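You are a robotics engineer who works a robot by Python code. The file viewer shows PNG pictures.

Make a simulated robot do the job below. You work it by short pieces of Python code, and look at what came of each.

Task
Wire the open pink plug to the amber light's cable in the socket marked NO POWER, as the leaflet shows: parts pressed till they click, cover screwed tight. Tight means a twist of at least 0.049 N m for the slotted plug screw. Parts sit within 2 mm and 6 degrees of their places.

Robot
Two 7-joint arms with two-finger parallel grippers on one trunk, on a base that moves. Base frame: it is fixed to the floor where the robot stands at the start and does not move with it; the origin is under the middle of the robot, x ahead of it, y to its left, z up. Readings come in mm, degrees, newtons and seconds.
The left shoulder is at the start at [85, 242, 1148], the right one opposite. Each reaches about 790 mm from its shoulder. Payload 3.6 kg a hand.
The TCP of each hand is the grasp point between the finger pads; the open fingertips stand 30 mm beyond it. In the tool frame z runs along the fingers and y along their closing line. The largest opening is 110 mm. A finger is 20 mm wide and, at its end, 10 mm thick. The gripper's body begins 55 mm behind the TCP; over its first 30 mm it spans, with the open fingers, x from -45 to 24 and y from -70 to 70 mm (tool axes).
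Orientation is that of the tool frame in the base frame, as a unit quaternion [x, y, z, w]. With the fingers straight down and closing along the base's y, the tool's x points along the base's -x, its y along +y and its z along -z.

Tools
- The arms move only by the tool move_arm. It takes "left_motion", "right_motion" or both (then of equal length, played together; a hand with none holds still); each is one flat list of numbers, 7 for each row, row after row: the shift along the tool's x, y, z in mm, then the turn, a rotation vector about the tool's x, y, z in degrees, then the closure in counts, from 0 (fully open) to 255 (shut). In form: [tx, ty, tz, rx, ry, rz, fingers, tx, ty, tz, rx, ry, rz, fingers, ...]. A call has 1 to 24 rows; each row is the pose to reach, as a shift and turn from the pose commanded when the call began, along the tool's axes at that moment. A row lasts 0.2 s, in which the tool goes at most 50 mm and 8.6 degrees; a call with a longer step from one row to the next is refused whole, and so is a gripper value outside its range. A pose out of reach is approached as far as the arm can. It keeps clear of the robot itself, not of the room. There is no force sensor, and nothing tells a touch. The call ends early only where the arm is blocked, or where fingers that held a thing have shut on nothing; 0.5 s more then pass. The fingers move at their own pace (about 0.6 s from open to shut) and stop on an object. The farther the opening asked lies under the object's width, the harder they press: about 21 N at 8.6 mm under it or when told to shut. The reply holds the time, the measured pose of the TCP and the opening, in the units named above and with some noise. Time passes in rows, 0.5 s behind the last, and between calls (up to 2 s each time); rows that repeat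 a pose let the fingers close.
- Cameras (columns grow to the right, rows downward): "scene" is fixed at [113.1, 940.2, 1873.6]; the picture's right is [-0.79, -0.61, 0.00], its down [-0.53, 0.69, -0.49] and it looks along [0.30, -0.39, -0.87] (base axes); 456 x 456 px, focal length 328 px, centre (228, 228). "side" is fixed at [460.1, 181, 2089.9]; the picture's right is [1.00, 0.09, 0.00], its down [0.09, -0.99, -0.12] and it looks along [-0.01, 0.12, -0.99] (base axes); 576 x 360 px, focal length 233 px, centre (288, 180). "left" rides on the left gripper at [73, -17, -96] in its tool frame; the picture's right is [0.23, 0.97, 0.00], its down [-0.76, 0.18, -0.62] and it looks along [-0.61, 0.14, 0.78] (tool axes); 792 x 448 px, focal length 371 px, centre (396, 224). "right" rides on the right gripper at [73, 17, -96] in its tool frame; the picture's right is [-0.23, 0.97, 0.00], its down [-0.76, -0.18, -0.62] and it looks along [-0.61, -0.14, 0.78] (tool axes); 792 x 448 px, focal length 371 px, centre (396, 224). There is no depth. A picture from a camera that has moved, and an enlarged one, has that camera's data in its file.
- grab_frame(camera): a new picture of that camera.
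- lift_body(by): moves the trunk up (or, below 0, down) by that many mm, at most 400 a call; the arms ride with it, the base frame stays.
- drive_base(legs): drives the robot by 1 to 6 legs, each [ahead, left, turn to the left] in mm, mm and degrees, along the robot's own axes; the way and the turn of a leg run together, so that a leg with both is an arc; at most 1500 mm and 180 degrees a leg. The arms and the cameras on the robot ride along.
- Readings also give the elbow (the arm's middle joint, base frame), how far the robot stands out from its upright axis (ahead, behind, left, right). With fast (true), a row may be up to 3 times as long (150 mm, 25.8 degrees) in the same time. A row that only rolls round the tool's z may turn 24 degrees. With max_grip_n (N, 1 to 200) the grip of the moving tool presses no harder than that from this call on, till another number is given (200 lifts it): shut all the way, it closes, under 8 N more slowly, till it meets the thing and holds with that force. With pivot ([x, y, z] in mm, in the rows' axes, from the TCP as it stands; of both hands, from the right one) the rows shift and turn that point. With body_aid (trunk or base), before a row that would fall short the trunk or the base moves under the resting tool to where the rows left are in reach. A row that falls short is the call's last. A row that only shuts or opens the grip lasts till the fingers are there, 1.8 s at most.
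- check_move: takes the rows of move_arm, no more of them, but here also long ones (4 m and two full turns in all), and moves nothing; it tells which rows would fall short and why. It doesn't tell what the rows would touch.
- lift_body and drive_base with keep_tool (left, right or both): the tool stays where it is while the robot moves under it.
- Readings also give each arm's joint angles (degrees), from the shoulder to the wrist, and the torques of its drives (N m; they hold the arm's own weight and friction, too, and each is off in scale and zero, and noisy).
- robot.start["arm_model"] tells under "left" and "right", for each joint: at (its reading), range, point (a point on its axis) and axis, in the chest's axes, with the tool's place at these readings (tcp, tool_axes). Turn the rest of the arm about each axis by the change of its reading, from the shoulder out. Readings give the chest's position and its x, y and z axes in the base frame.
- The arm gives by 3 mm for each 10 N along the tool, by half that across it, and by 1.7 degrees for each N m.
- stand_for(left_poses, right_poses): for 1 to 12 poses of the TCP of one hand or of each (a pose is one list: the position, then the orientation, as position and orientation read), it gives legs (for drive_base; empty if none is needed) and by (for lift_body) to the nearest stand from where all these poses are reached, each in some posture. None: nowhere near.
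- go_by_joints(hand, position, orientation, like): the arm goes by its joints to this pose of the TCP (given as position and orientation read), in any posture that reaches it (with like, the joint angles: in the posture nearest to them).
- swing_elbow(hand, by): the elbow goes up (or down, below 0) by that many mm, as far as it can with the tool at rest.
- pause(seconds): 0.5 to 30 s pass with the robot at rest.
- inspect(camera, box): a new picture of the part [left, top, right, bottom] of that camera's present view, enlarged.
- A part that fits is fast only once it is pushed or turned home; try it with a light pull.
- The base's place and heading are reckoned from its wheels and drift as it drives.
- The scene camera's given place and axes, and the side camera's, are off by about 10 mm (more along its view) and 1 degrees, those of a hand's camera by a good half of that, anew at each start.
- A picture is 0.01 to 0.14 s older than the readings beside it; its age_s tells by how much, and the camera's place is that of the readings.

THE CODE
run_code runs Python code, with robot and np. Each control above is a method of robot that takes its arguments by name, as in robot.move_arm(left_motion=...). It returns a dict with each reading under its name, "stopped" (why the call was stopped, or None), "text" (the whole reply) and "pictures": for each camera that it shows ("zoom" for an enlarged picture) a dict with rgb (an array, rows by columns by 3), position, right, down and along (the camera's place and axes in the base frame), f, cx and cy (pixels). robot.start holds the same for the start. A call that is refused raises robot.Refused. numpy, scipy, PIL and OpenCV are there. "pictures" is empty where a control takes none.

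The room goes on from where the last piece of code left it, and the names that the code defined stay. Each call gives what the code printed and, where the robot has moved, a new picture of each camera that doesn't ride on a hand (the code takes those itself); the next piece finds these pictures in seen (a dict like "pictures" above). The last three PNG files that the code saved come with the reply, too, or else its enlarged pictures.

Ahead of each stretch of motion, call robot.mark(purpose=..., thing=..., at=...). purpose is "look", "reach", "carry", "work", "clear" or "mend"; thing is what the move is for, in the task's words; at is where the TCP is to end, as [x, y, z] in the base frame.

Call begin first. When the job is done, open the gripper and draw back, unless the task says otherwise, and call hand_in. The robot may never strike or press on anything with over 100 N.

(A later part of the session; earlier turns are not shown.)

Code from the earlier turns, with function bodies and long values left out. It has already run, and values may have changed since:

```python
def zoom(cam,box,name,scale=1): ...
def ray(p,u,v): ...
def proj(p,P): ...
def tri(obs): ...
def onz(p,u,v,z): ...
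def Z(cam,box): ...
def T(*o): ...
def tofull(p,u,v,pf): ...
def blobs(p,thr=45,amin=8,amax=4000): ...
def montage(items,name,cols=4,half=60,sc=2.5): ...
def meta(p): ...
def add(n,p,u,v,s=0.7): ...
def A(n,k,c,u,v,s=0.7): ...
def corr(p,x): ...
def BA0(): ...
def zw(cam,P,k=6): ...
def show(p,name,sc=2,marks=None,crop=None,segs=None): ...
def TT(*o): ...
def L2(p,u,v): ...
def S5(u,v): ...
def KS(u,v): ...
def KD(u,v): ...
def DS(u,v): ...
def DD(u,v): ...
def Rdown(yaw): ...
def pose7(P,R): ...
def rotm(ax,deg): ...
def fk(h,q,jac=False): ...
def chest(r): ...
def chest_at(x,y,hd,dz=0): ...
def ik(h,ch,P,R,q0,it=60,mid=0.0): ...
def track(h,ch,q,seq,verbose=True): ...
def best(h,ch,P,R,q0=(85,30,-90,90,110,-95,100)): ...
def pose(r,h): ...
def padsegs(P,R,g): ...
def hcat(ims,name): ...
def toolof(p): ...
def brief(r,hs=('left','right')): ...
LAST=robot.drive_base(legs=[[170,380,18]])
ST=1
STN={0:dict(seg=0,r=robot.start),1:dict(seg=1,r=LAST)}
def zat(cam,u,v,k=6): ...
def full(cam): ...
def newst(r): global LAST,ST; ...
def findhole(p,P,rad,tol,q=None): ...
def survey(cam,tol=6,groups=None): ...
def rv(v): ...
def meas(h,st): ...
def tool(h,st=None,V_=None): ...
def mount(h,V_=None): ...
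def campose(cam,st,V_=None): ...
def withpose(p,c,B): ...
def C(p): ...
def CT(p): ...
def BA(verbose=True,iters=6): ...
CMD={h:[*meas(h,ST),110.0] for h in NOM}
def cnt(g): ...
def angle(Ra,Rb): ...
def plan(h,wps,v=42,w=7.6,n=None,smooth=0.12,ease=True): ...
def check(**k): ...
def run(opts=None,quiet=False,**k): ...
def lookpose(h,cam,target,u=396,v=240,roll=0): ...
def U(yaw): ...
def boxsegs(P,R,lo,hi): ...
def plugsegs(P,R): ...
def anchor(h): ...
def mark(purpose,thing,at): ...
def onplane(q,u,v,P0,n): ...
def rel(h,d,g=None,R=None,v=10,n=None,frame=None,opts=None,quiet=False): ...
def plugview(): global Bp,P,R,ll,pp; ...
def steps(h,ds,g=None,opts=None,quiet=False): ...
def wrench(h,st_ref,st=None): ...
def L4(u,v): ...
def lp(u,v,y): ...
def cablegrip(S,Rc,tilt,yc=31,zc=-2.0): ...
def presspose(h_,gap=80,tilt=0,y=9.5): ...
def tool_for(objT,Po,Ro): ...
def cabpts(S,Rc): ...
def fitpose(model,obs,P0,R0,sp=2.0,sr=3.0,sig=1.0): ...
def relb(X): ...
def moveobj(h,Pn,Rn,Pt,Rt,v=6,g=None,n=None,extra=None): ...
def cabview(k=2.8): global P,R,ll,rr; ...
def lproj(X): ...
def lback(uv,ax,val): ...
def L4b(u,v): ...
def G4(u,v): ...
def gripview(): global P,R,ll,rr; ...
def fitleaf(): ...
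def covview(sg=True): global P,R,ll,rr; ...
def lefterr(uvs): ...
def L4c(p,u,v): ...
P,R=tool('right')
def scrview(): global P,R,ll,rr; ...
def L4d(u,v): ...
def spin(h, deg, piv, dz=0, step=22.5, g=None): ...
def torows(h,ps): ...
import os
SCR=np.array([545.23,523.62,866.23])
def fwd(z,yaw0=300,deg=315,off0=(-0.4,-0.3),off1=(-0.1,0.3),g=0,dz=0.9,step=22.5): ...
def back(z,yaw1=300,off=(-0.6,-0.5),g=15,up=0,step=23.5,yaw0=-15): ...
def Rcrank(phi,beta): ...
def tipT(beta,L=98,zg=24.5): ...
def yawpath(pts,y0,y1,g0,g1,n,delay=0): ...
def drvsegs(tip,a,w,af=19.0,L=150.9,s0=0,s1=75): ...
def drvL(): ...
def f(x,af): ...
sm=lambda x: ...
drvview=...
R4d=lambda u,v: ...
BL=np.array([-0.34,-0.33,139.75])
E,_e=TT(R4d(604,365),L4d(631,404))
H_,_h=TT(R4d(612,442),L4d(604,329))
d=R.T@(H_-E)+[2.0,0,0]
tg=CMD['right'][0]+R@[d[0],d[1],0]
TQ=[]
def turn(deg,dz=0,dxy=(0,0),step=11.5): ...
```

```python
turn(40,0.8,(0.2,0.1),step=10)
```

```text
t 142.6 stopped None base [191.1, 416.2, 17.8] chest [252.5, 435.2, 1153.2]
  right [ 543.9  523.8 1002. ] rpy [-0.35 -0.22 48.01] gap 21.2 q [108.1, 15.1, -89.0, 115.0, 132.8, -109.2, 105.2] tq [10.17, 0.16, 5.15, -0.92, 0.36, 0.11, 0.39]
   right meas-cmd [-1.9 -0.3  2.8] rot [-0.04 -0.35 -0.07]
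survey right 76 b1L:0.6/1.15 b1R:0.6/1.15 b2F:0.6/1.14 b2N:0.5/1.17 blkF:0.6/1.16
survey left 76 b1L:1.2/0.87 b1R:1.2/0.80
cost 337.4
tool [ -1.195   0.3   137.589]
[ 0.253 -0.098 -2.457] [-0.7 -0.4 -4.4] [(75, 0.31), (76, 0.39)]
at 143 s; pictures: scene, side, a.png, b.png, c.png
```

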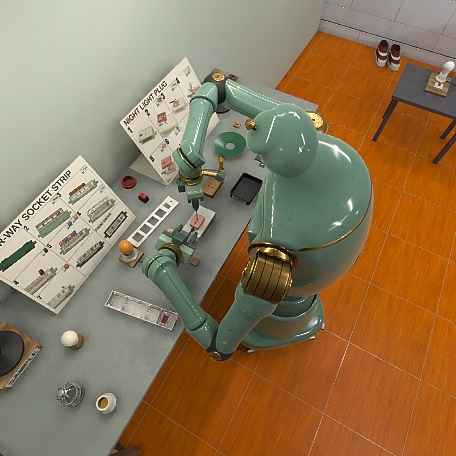

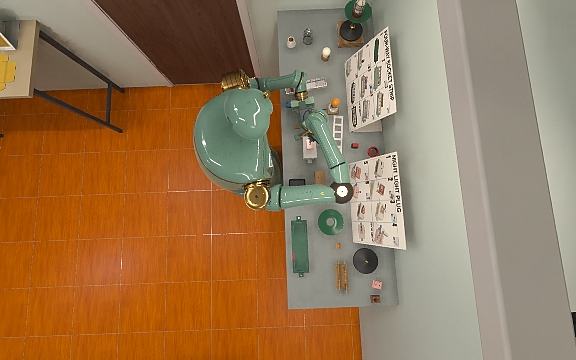

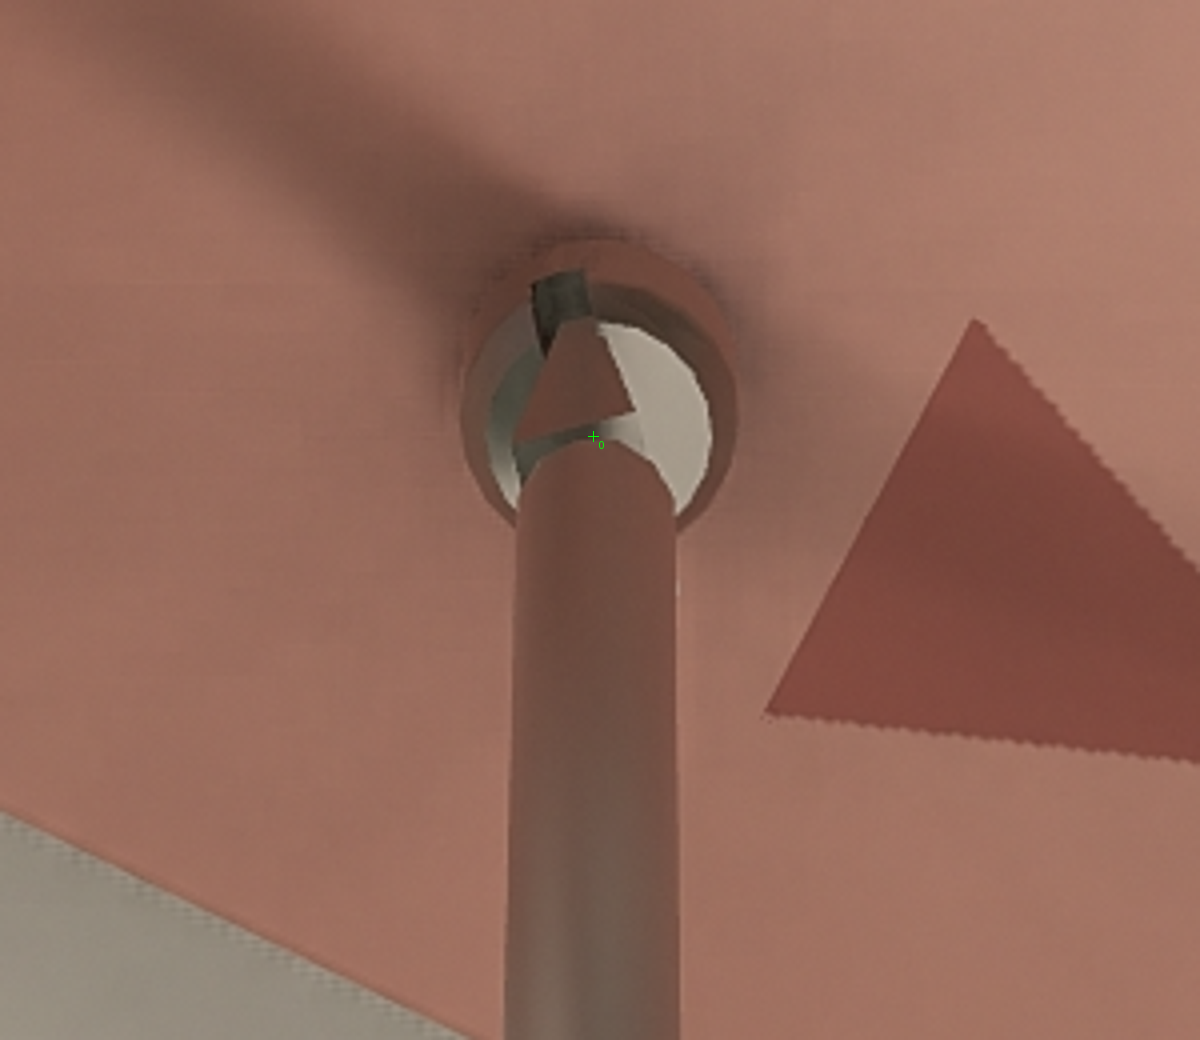

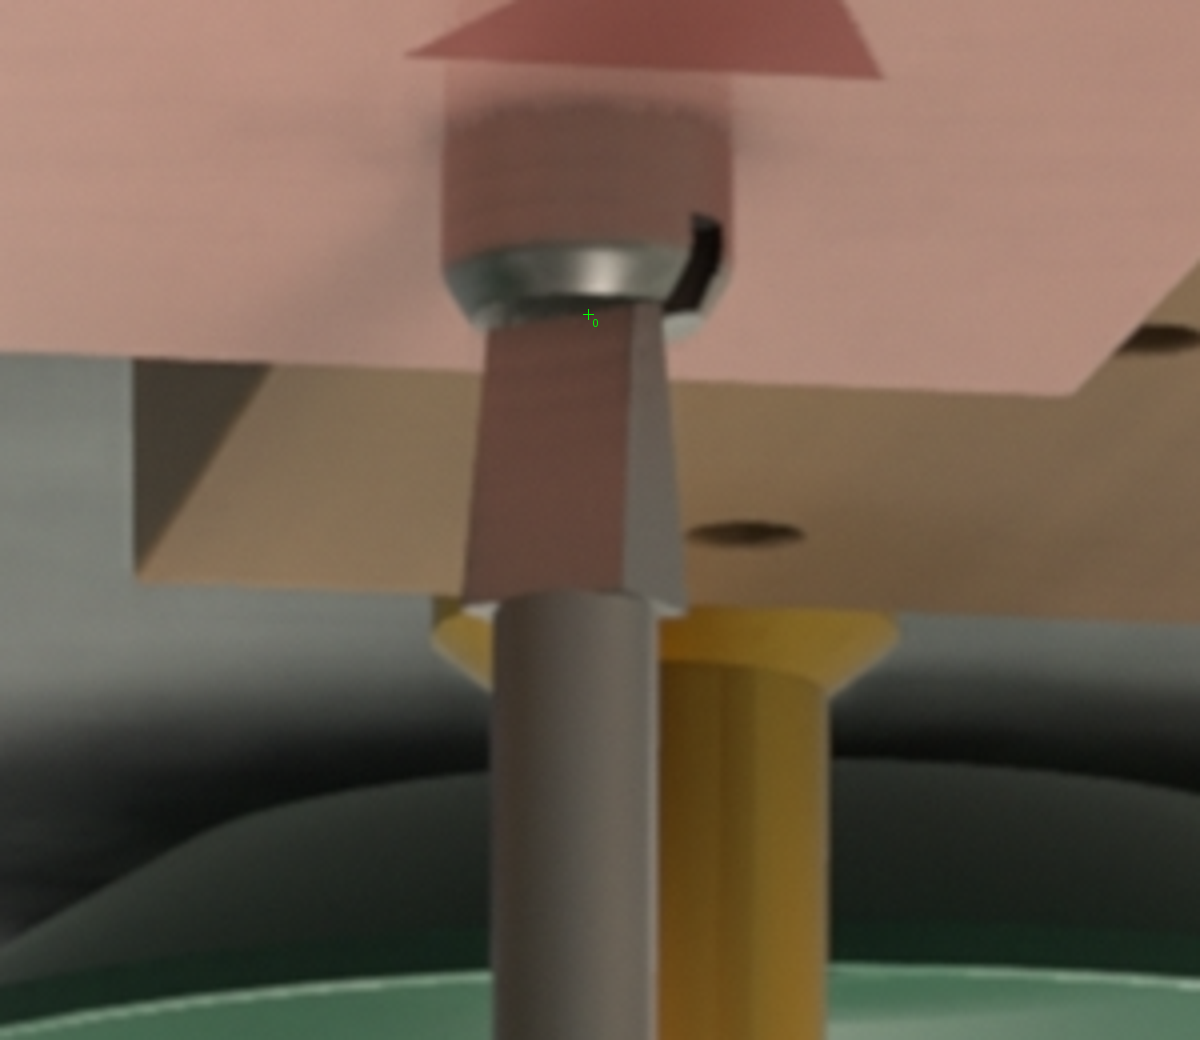

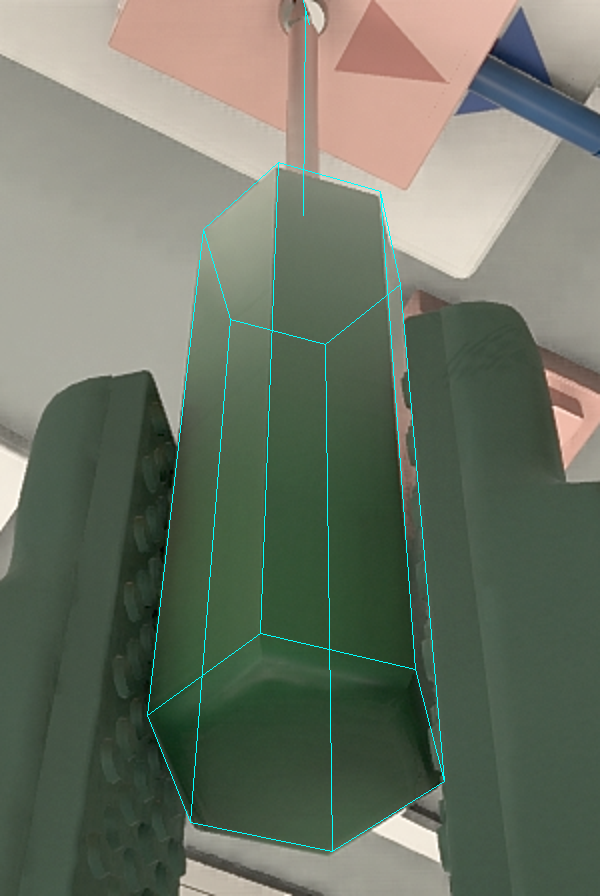

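```python
turn(30,0.5,(0.2,0.0),step=10)
```

```text
t 143.6 stopped None base [191.1, 416.1, 17.8] chest [252.4, 435.1, 1152.9]
  right [ 544.1  524.3 1001.9] rpy [-0.13 -0.1  17.95] gap 21.2 q [113.5, 14.8, -94.0, 114.7, 132.6, -101.7, 130.6] tq [9.62, 0.13, 4.28, -1.37, 0.04, 0.32, 0.38]
   right meas-cmd [-1.5  0.1  3.8] rot [-0.12 -0.21 -0.05]
survey right 77 b1L:0.3/1.13 b1R:0.3/1.12 p1L:0.1/1.15 p1R:0.1/1.14 blkN:0.4/1.15 blkF:0.3/1.20
survey left 77 b1L:1.0/0.86 b1R:1.0/0.99
cost 340.9
tool [ -0.82    0.921 137.519]
[ 0.236 -0.289 -2.527] [-0.   2.5 -8. ] [(75, 0.31), (76, 0.39), (77, 0.38)]
at 144 s; pictures: scene, side, a.png, b.png, c.png
```

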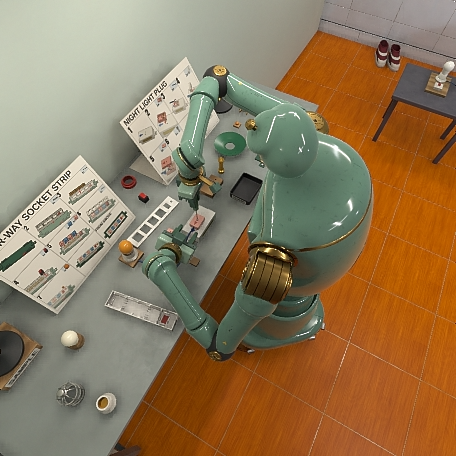

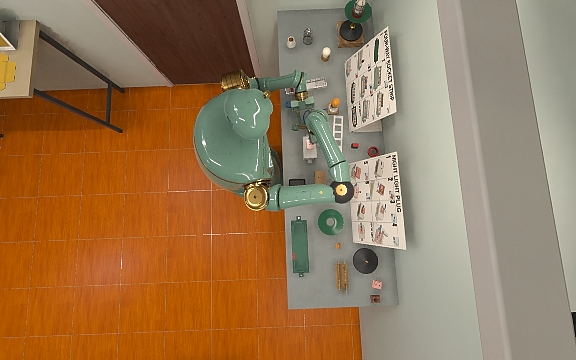

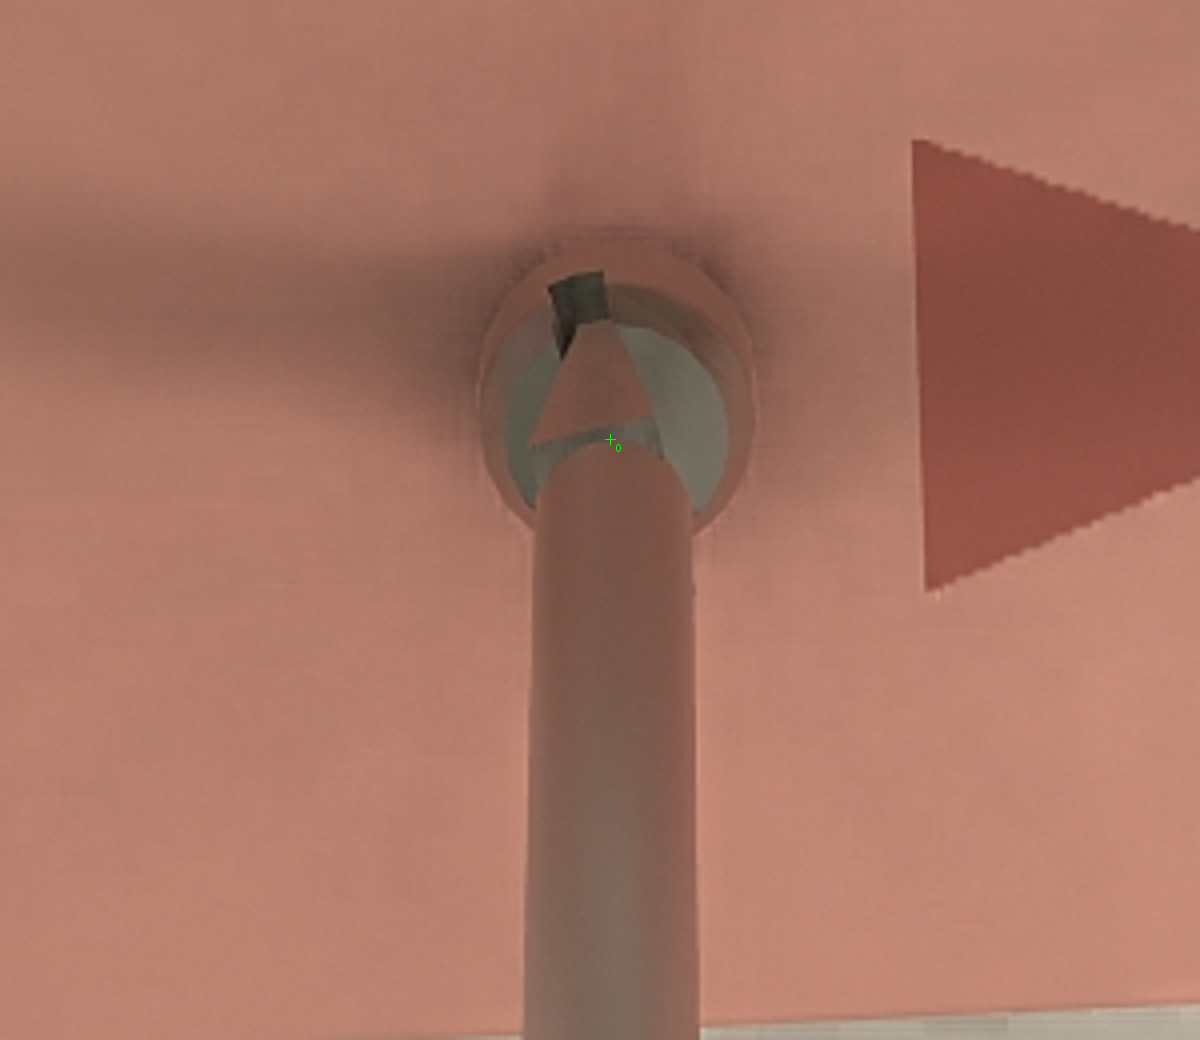

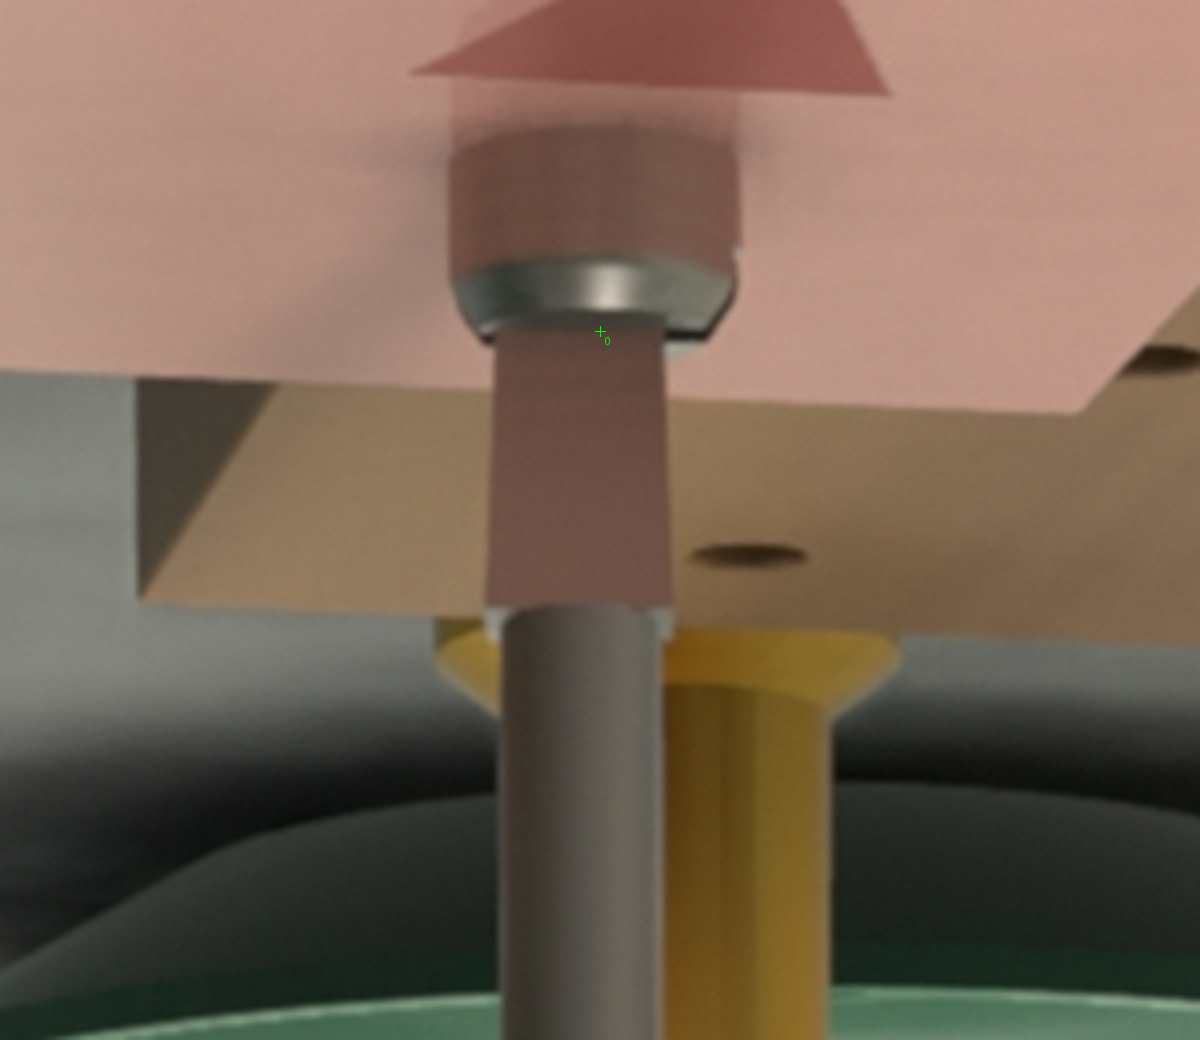

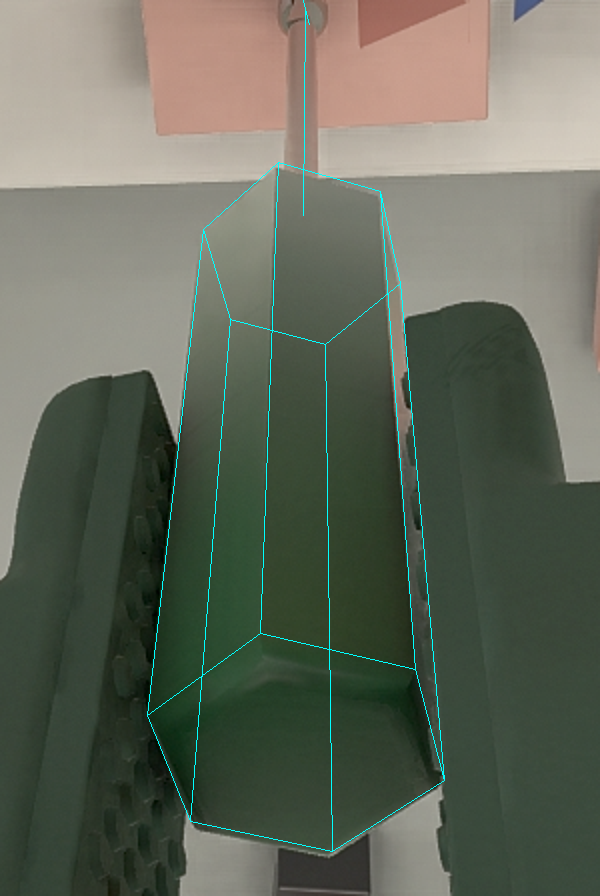

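```python
print([v for k,v in LAST.items() if 'allow' in k]); turn(35,0.1,(0.1,0.0),step=12); print([v for k,v in LAST.items() if 'allow' in k])
```

```text
[[90.0, -340.0]]
t 144.5 stopped None base [191.1, 416.2, 17.8] chest [251.0, 437.2, 1152.4]
  right [ 544.7  524.4 1002.8] rpy [ -0.1   -0.13 -16.91] gap 21.2 q [119.5, 14.1, -100.1, 114.5, 132.9, -93.3, 159.9] tq [8.65, 0.16, 3.24, -1.12, -0.06, 0.12, 0.37]
   right meas-cmd [-0.9 -0.1  4.5] rot [-0.22 -0.15  0.06]
survey right 78 p1L:1.2/1.15 p1R:1.2/1.15 blkN:0.9/1.18 blkF:1.0/1.22
survey left 78 b1L:1.1/0.86 b1R:1.1/1.02
cost 354.8
tool [ -0.282   1.355 137.306]
[ 0.124 -0.383 -2.739] [  1.1   1.9 -11. ] [(75, 0.31), (76, 0.39), (77, 0.38), (78, 0.37)]
[[60.0, -360.0]]
at 144 s; pictures: scene, side, a.png, b.png, c.png
```

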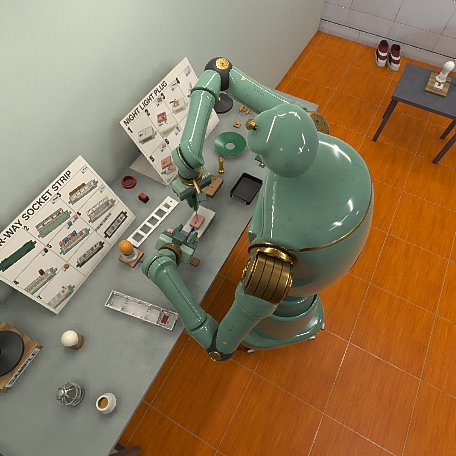

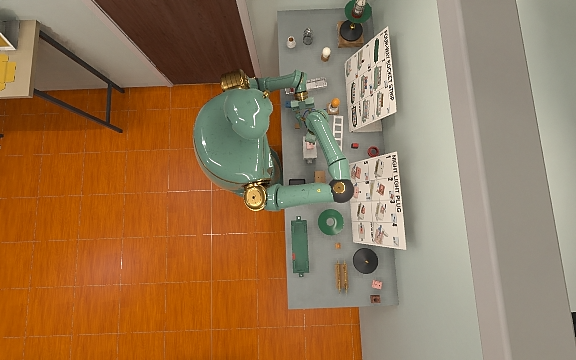

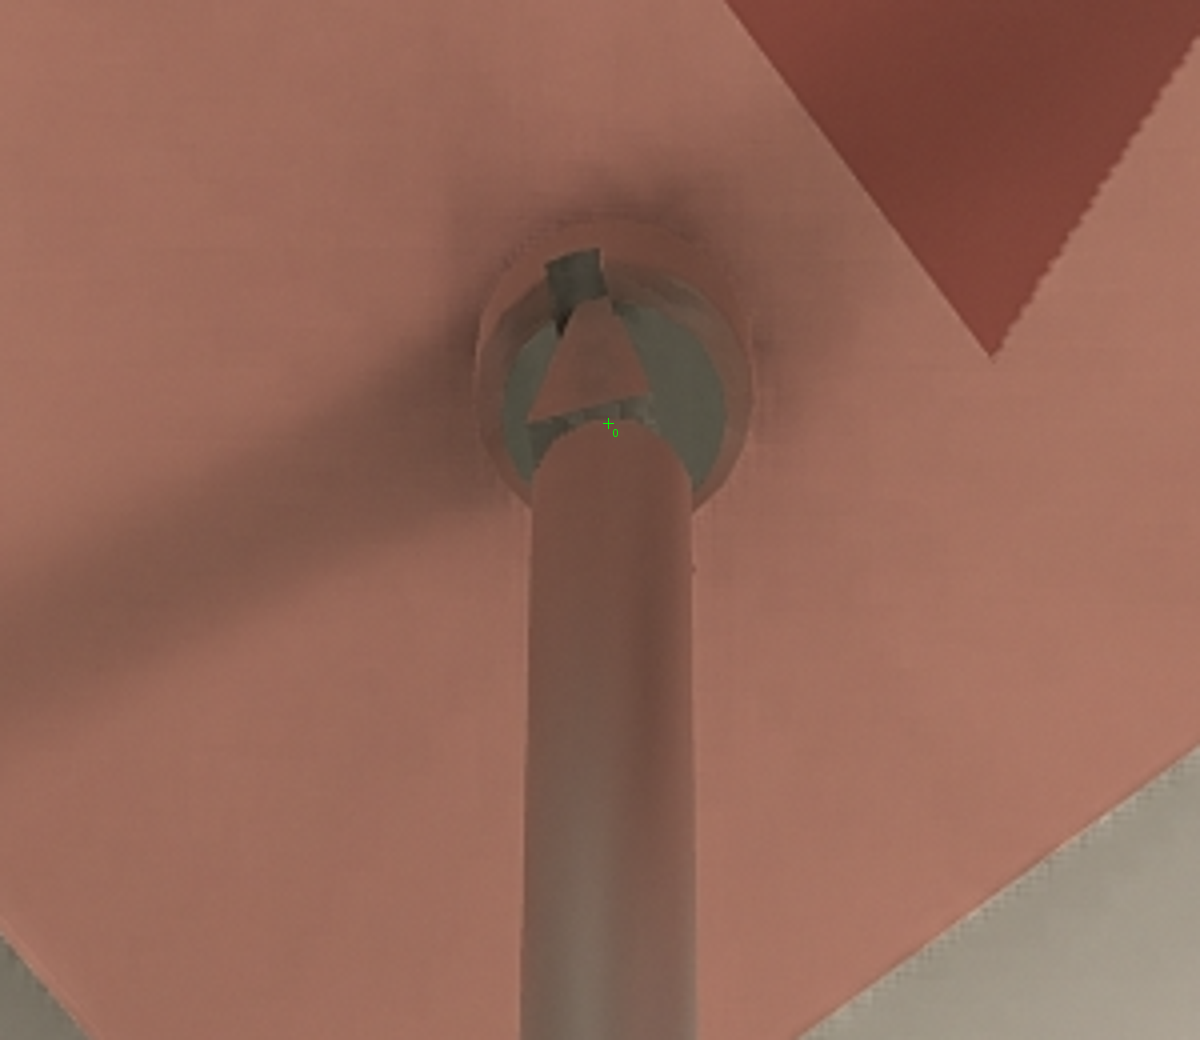

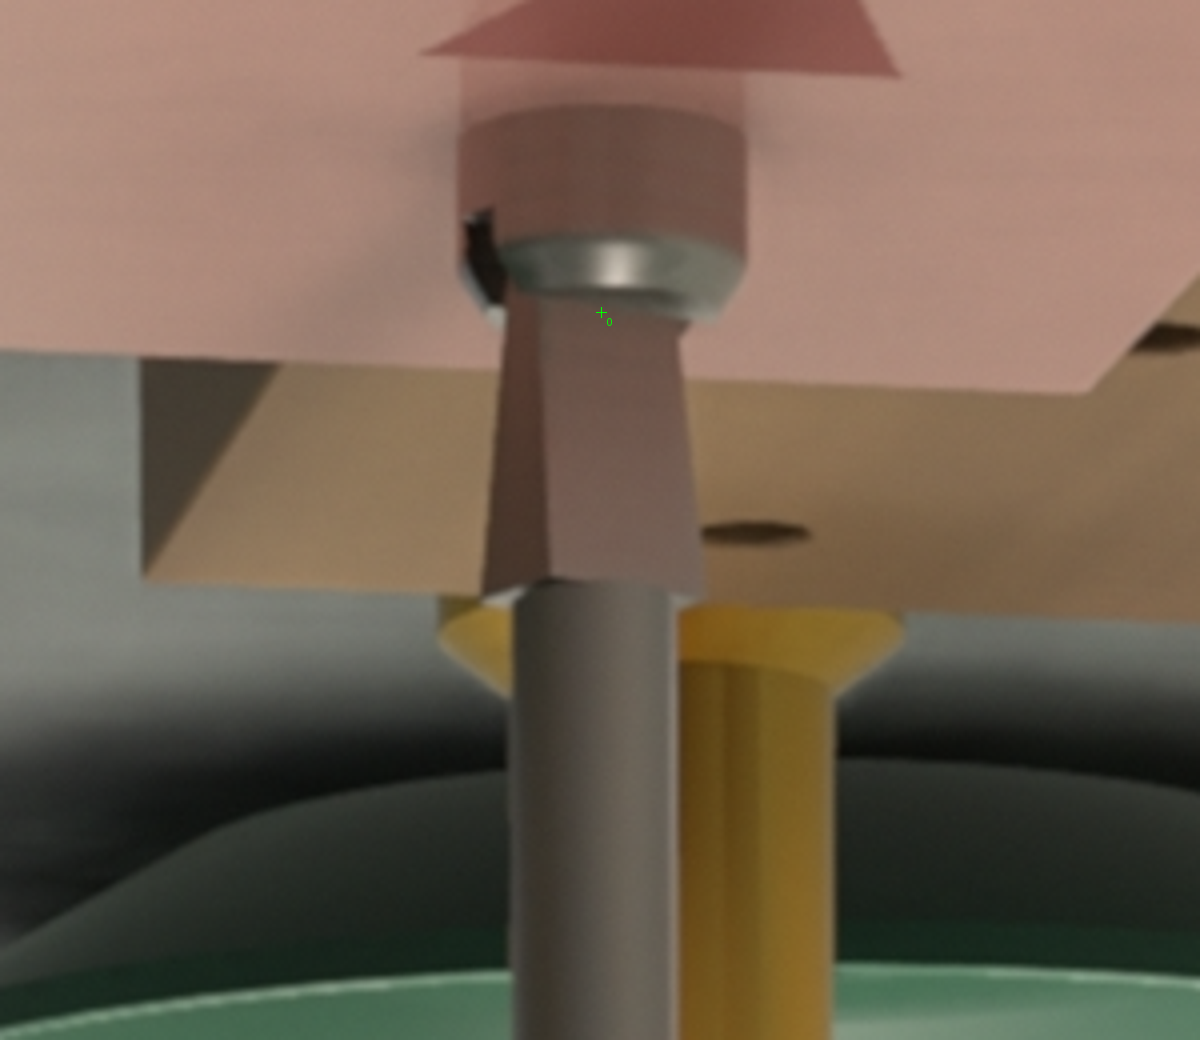

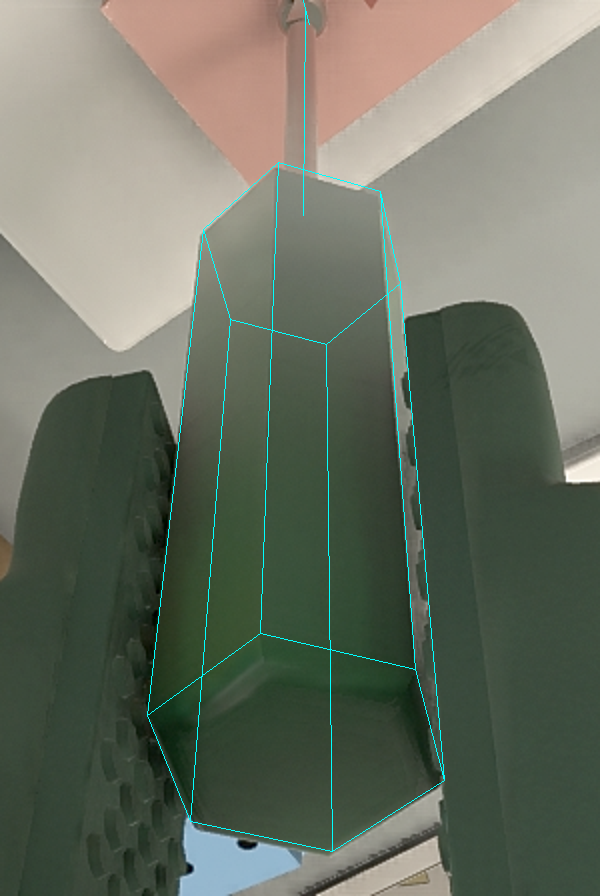

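```python
ps=spin('right',45,[BL[0],BL[1],0],0,step=11.5)
r=robot.check_move(right_motion=torows('right',ps)); print(r.keys(), r['text'][:300])
q=np.array(LAST['right_joint angles'])
for p,R_,g in ps:
    q,e,a,el=ik('right',chest(LAST),p,R_,q); print(q.round(0),el.round(0))
```

```text
dict_keys(['stopped', 'text', 'every row is in reach', 'pictures']) every row is in reach
[ 121.   14. -102.  115.  132.  -90.  169.] [ 636.  257. 1252.]
[ 131.   11. -112.  115.  135.  -77.  172.] [ 615.  266. 1297.]
[ 141.    6. -122.  115.  141.  -64.  171.] [ 580.  283. 1343.]
[ 149.    0. -129.  115.  149.  -54.  172.] [ 547.  301. 1371.]
at 144 s; pictures: scene, side
```

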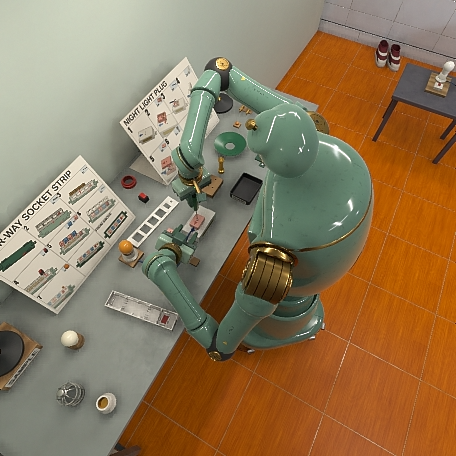

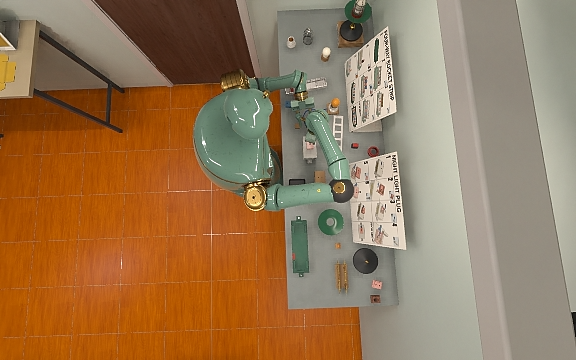

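```python
turn(40,-0.3,(0.0,0.0),step=8); print([v for k,v in LAST.items() if 'allow' in k])
```

```text
t 145.8 stopped None base [191.1, 416.2, 17.8] chest [250.6, 437.5, 1152.5]
  right [ 544.9  524.7 1002.3] rpy [ -0.33   0.6  -56.98] gap 21.2 q [145.1, 3.9, -124.8, 114.5, 145.2, -59.4, 172.6] tq [8.55, 2.78, 1.17, -3.13, -0.33, -0.44, 0.34]
   right meas-cmd [-1.8 -0.4  3.5] rot [ 0.42  0.57 -0.05]
survey right 79 b1L:1.3/1.13 b1R:1.3/1.12
survey left 79 b1L:1.2/1.07 b1R:1.2/0.99
cost 361.2
tool [ -0.336   1.415 137.02 ]
[-2.737  0.386 -3.057] [ 8.1  0.7 -9.1] [(75, 0.31), (76, 0.39), (77, 0.38), (78, 0.37), (79, 0.34)]
[[20.0, -360.0]]
at 146 s; pictures: scene, side, a.png, b.png, c.png
```

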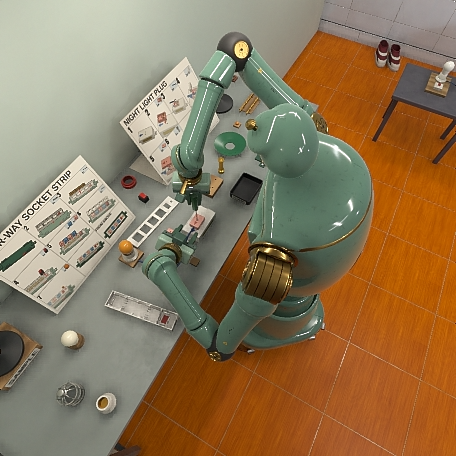

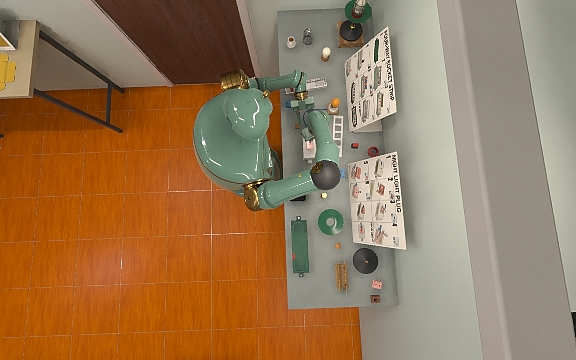

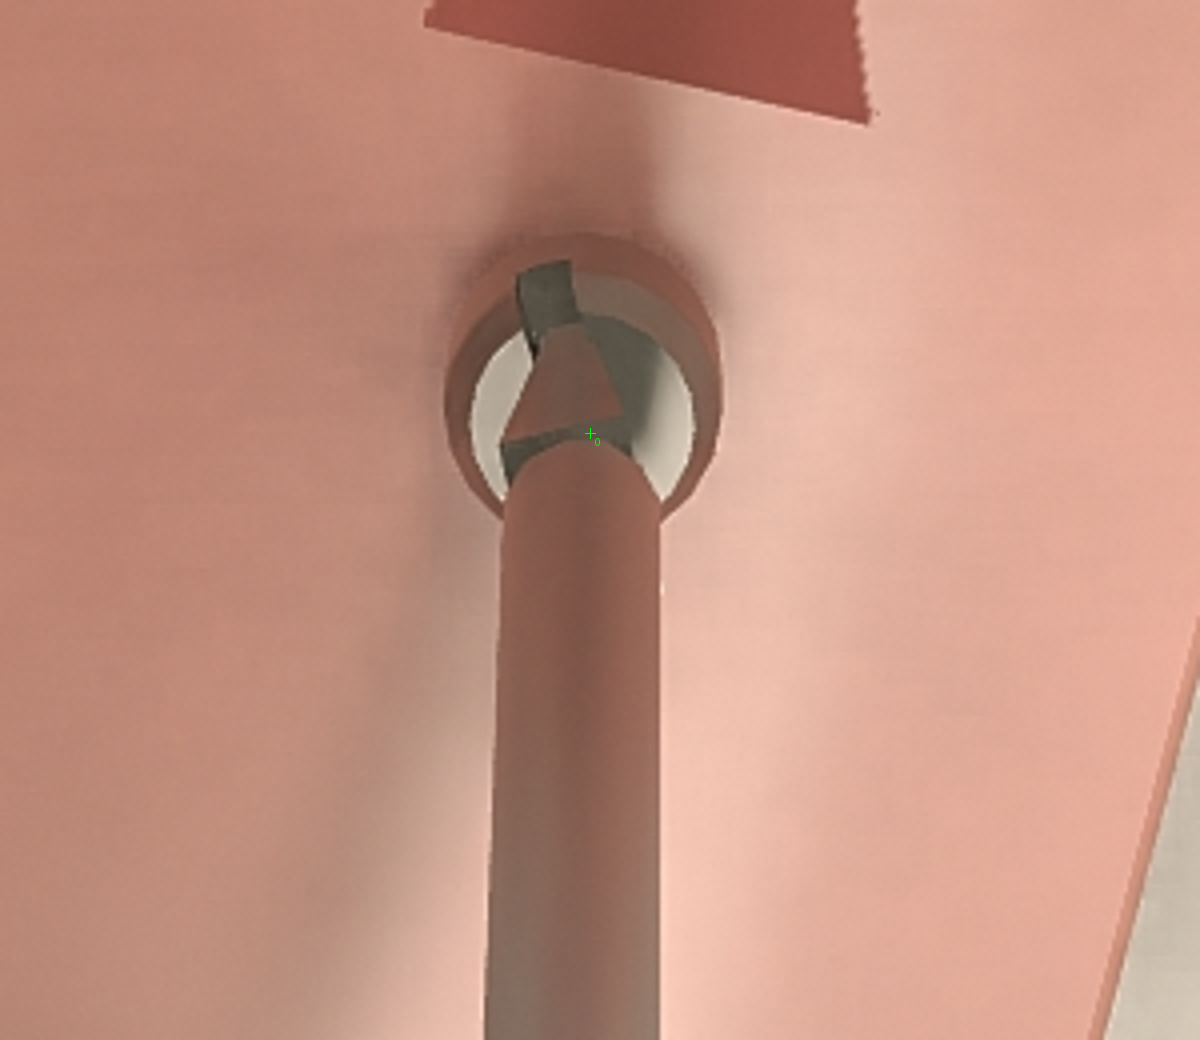

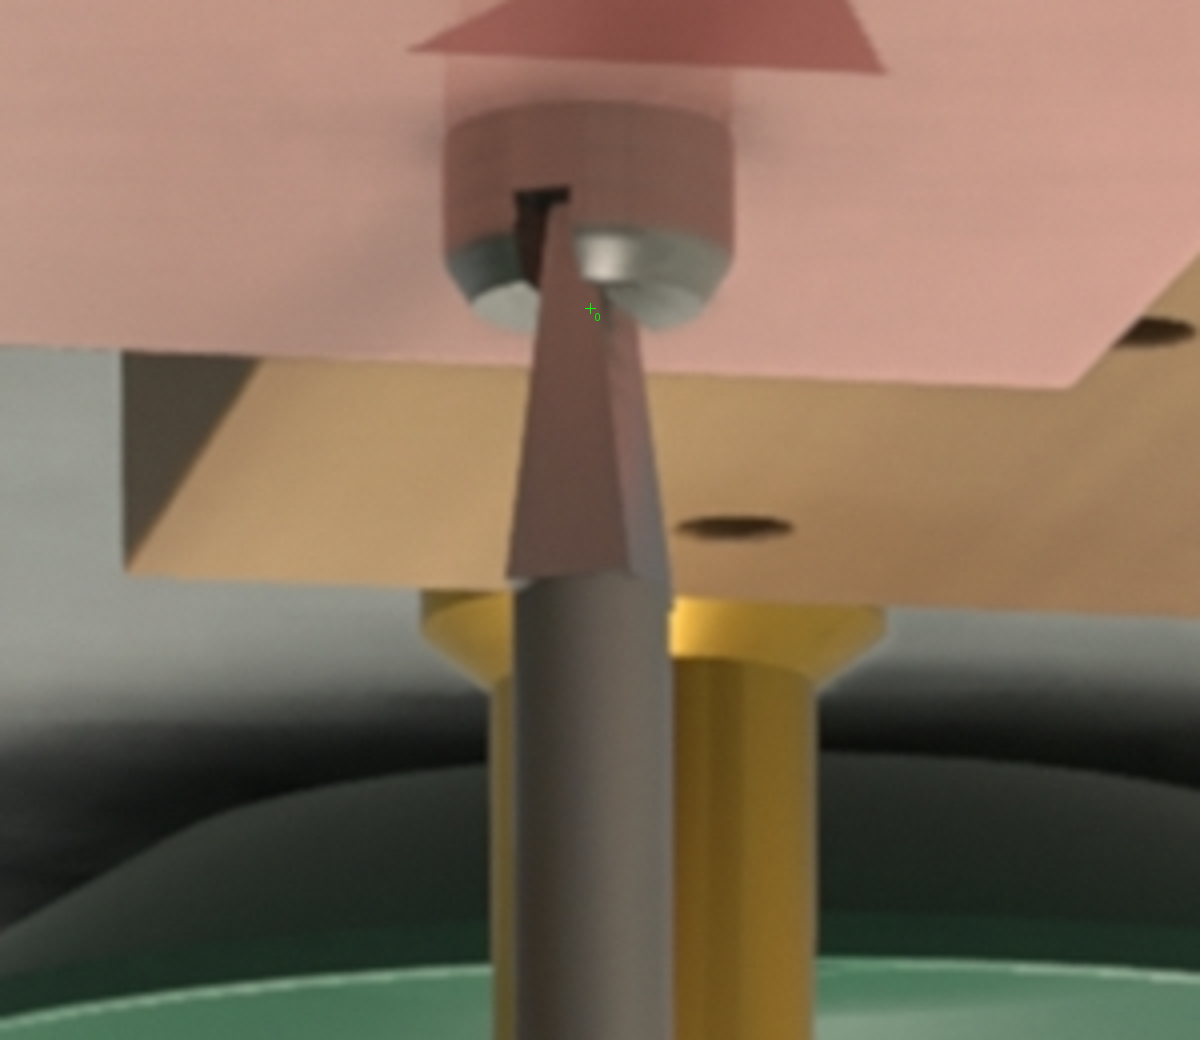

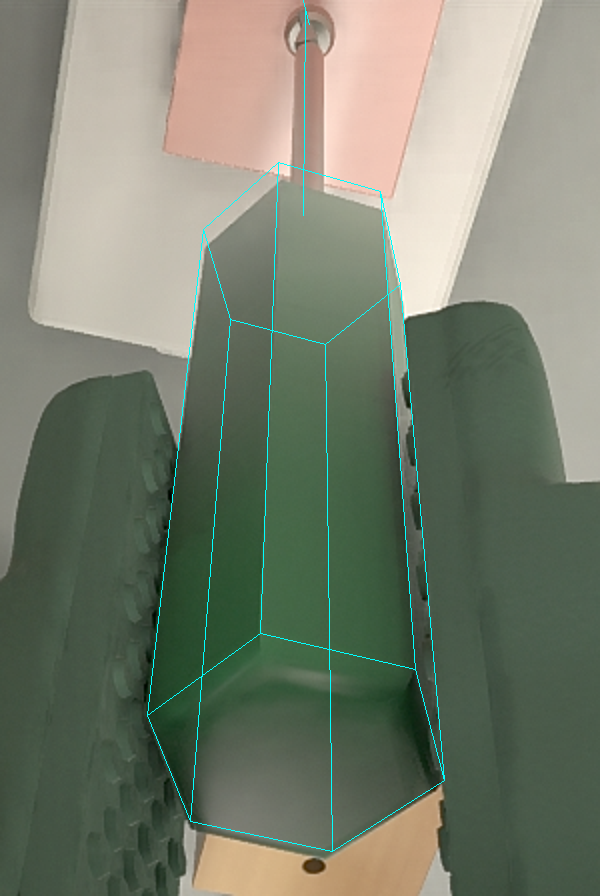

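```python
BL=np.array([-3.0,-0.1,139.4])
P0,R0,_=CMD['right']; up=P0+[0,0,9]
ps=[(P0+[0,0,4.5],R0,0),(up,R0,0)]+[(up,Rdown(-57+172*i/8),0) for i in range(1,9)]
Rn=Rdown(125); end=np.array([*(SCR-Rn@[BL[0],BL[1],0])[:2],up[2]])+[0.6,0.0,0]
ps+=[((up+end)/2,Rdown(121),0),(end,Rn,0)]
print(P0,end)
if check(right=ps):
    mark('work','slotted plug screw',end)
    run(right=ps); survey('right',5); survey('left',6); BA(False); drvview(); os.remove('c.png')
    print(R.T@(SCR-[0,0,.1]-P)-BL, wrench('right',[72,73]))
```

```text
[546.488 524.718 998.249] [ 547.469  521.105 1007.249]
check: 12 rows every row is in reach
t 148.6 stopped None base [191.1, 416.2, 17.8] chest [251.4, 436.2, 1152.6]
  right [ 546.8  521.3 1007.5] rpy [  0.05  -0.1  124.72] gap 21.2 q [110.4, 15.9, -90.2, 115.0, 133.7, -106.8, 26.0] tq [11.93, 0.44, 6.72, -1.75, 0.09, -0.17, 0.31]
   right meas-cmd [-0.5 -0.   0.7] rot [ 0.16  0.02 -0.28]
survey right 80 p1L:0.4/1.15 p1R:0.3/1.15
survey left 80 b1L:1.1/1.06 b1R:1.1/0.79
cost 363.6
tool [  1.541  -2.556 143.516]
[0.386 0.051 4.224] [ 1.  -0.3  1.1]
at 149 s; pictures: scene, side, a.png, b.png
```

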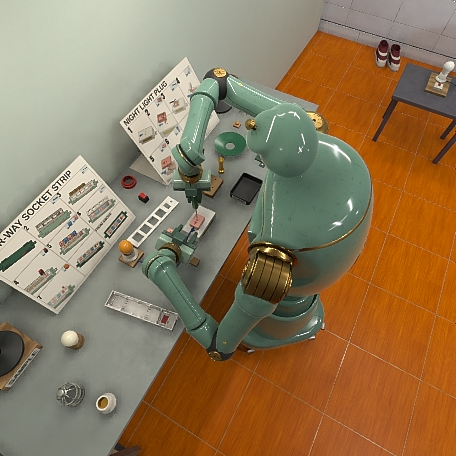

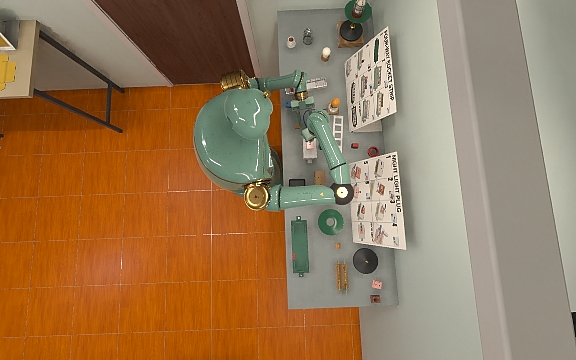

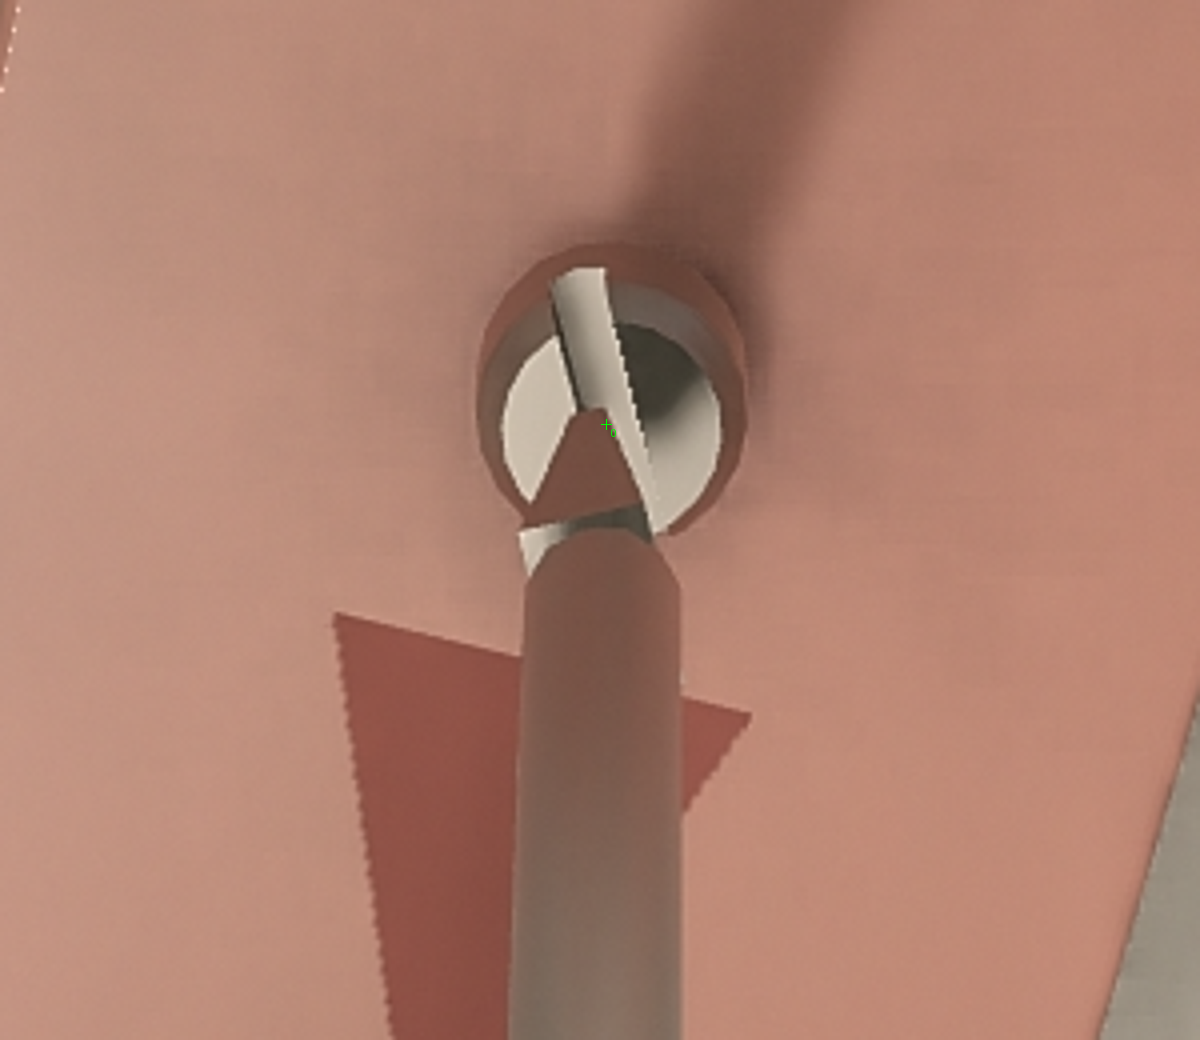

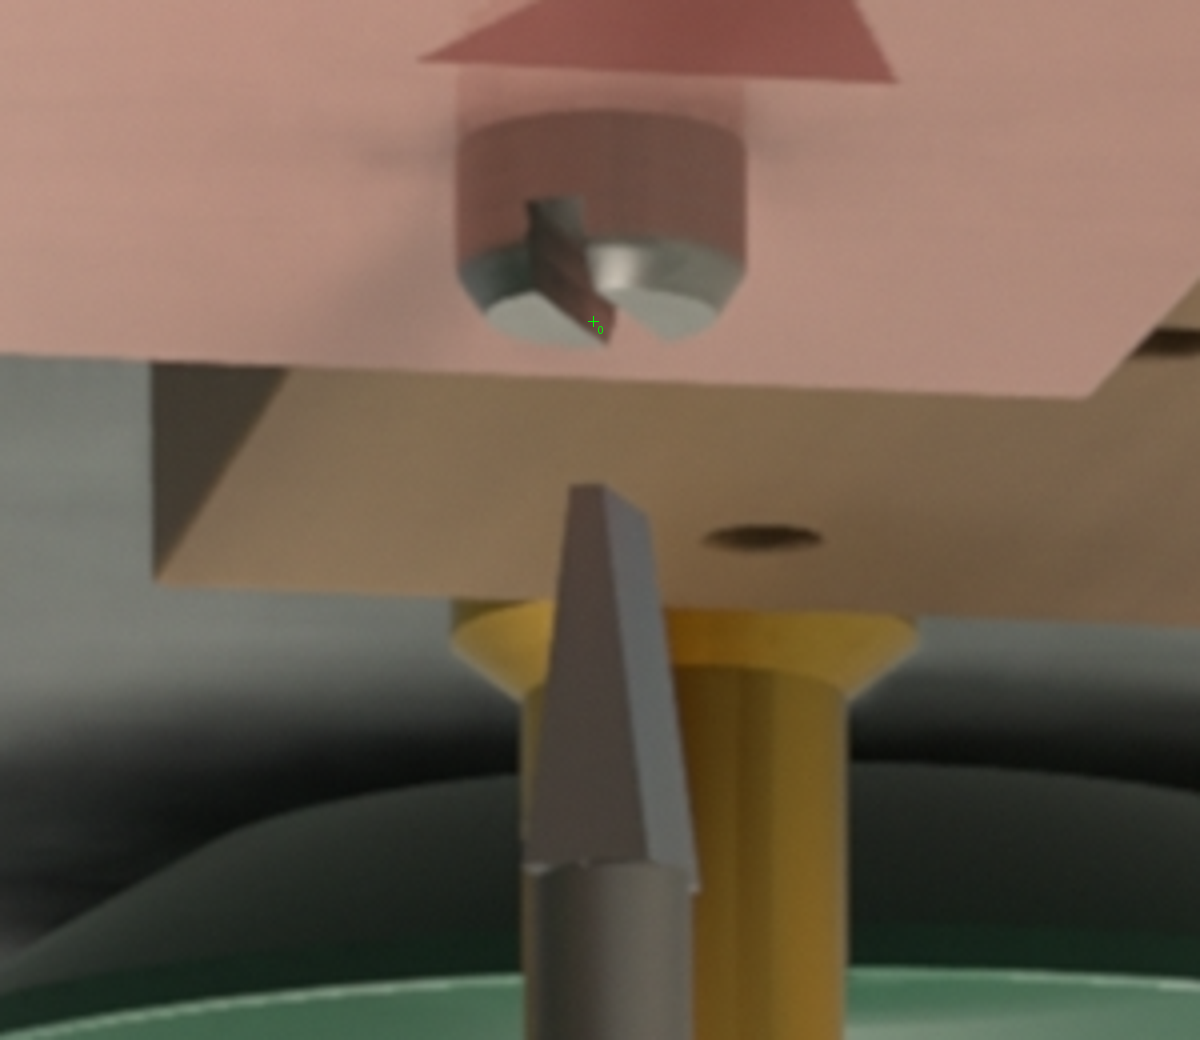

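```python
E,_e=TT(R4d(587,410),L4d(631,513)); H_,_h=TT(R4d(611,430),L4d(602,317))
BL=R.T@(E-P)-[2.0,0,0]; d=R.T@(H_-E)+[2.0,0,0]; print(d,BL,H_)
tg=CMD['right'][0]+R@[d[0],d[1],0]
mark('work','slotted plug screw',tg-[0,0,7])
run(right=[(tg-[0,0,z],CMD['right'][1],0) for z in (2.5,4.8,7)]); survey('right',5); survey('left',6); BA(False); drvview()
print(R.T@(SCR-[0,0,.1]-P)-BL, wrench('right',[80]))
```

```text
[-0.092  0.141  4.235] [ -2.668  -0.279 139.339] [545.22 523.79 864.3 ]
t 149.5 stopped None base [191.1, 416.2, 17.8] chest [251.4, 436.1, 1152.6]
  right [ 546.5  520.5 1001.7] rpy [ -0.15  -0.21 124.82] gap 21.2 q [109.7, 16.1, -90.6, 115.6, 132.4, -106.3, 26.0] tq [10.78, 0.92, 5.83, -1.19, 0.26, 0.11, 0.31]
   right meas-cmd [-0.5 -1.1  1.8] rot [ 0.26 -0.03 -0.21]
survey right 81 p1L:0.1/1.16 p1R:0.1/1.15
survey left 81 b1L:1.4/1.06 b1R:1.5/0.79
cost 367.5
tool [  1.595  -3.637 137.685]
[-0.774 -0.084 -1.54 ] [-1.2  0.2 -3.2]
at 150 s; pictures: scene, side, a.png, b.png
```

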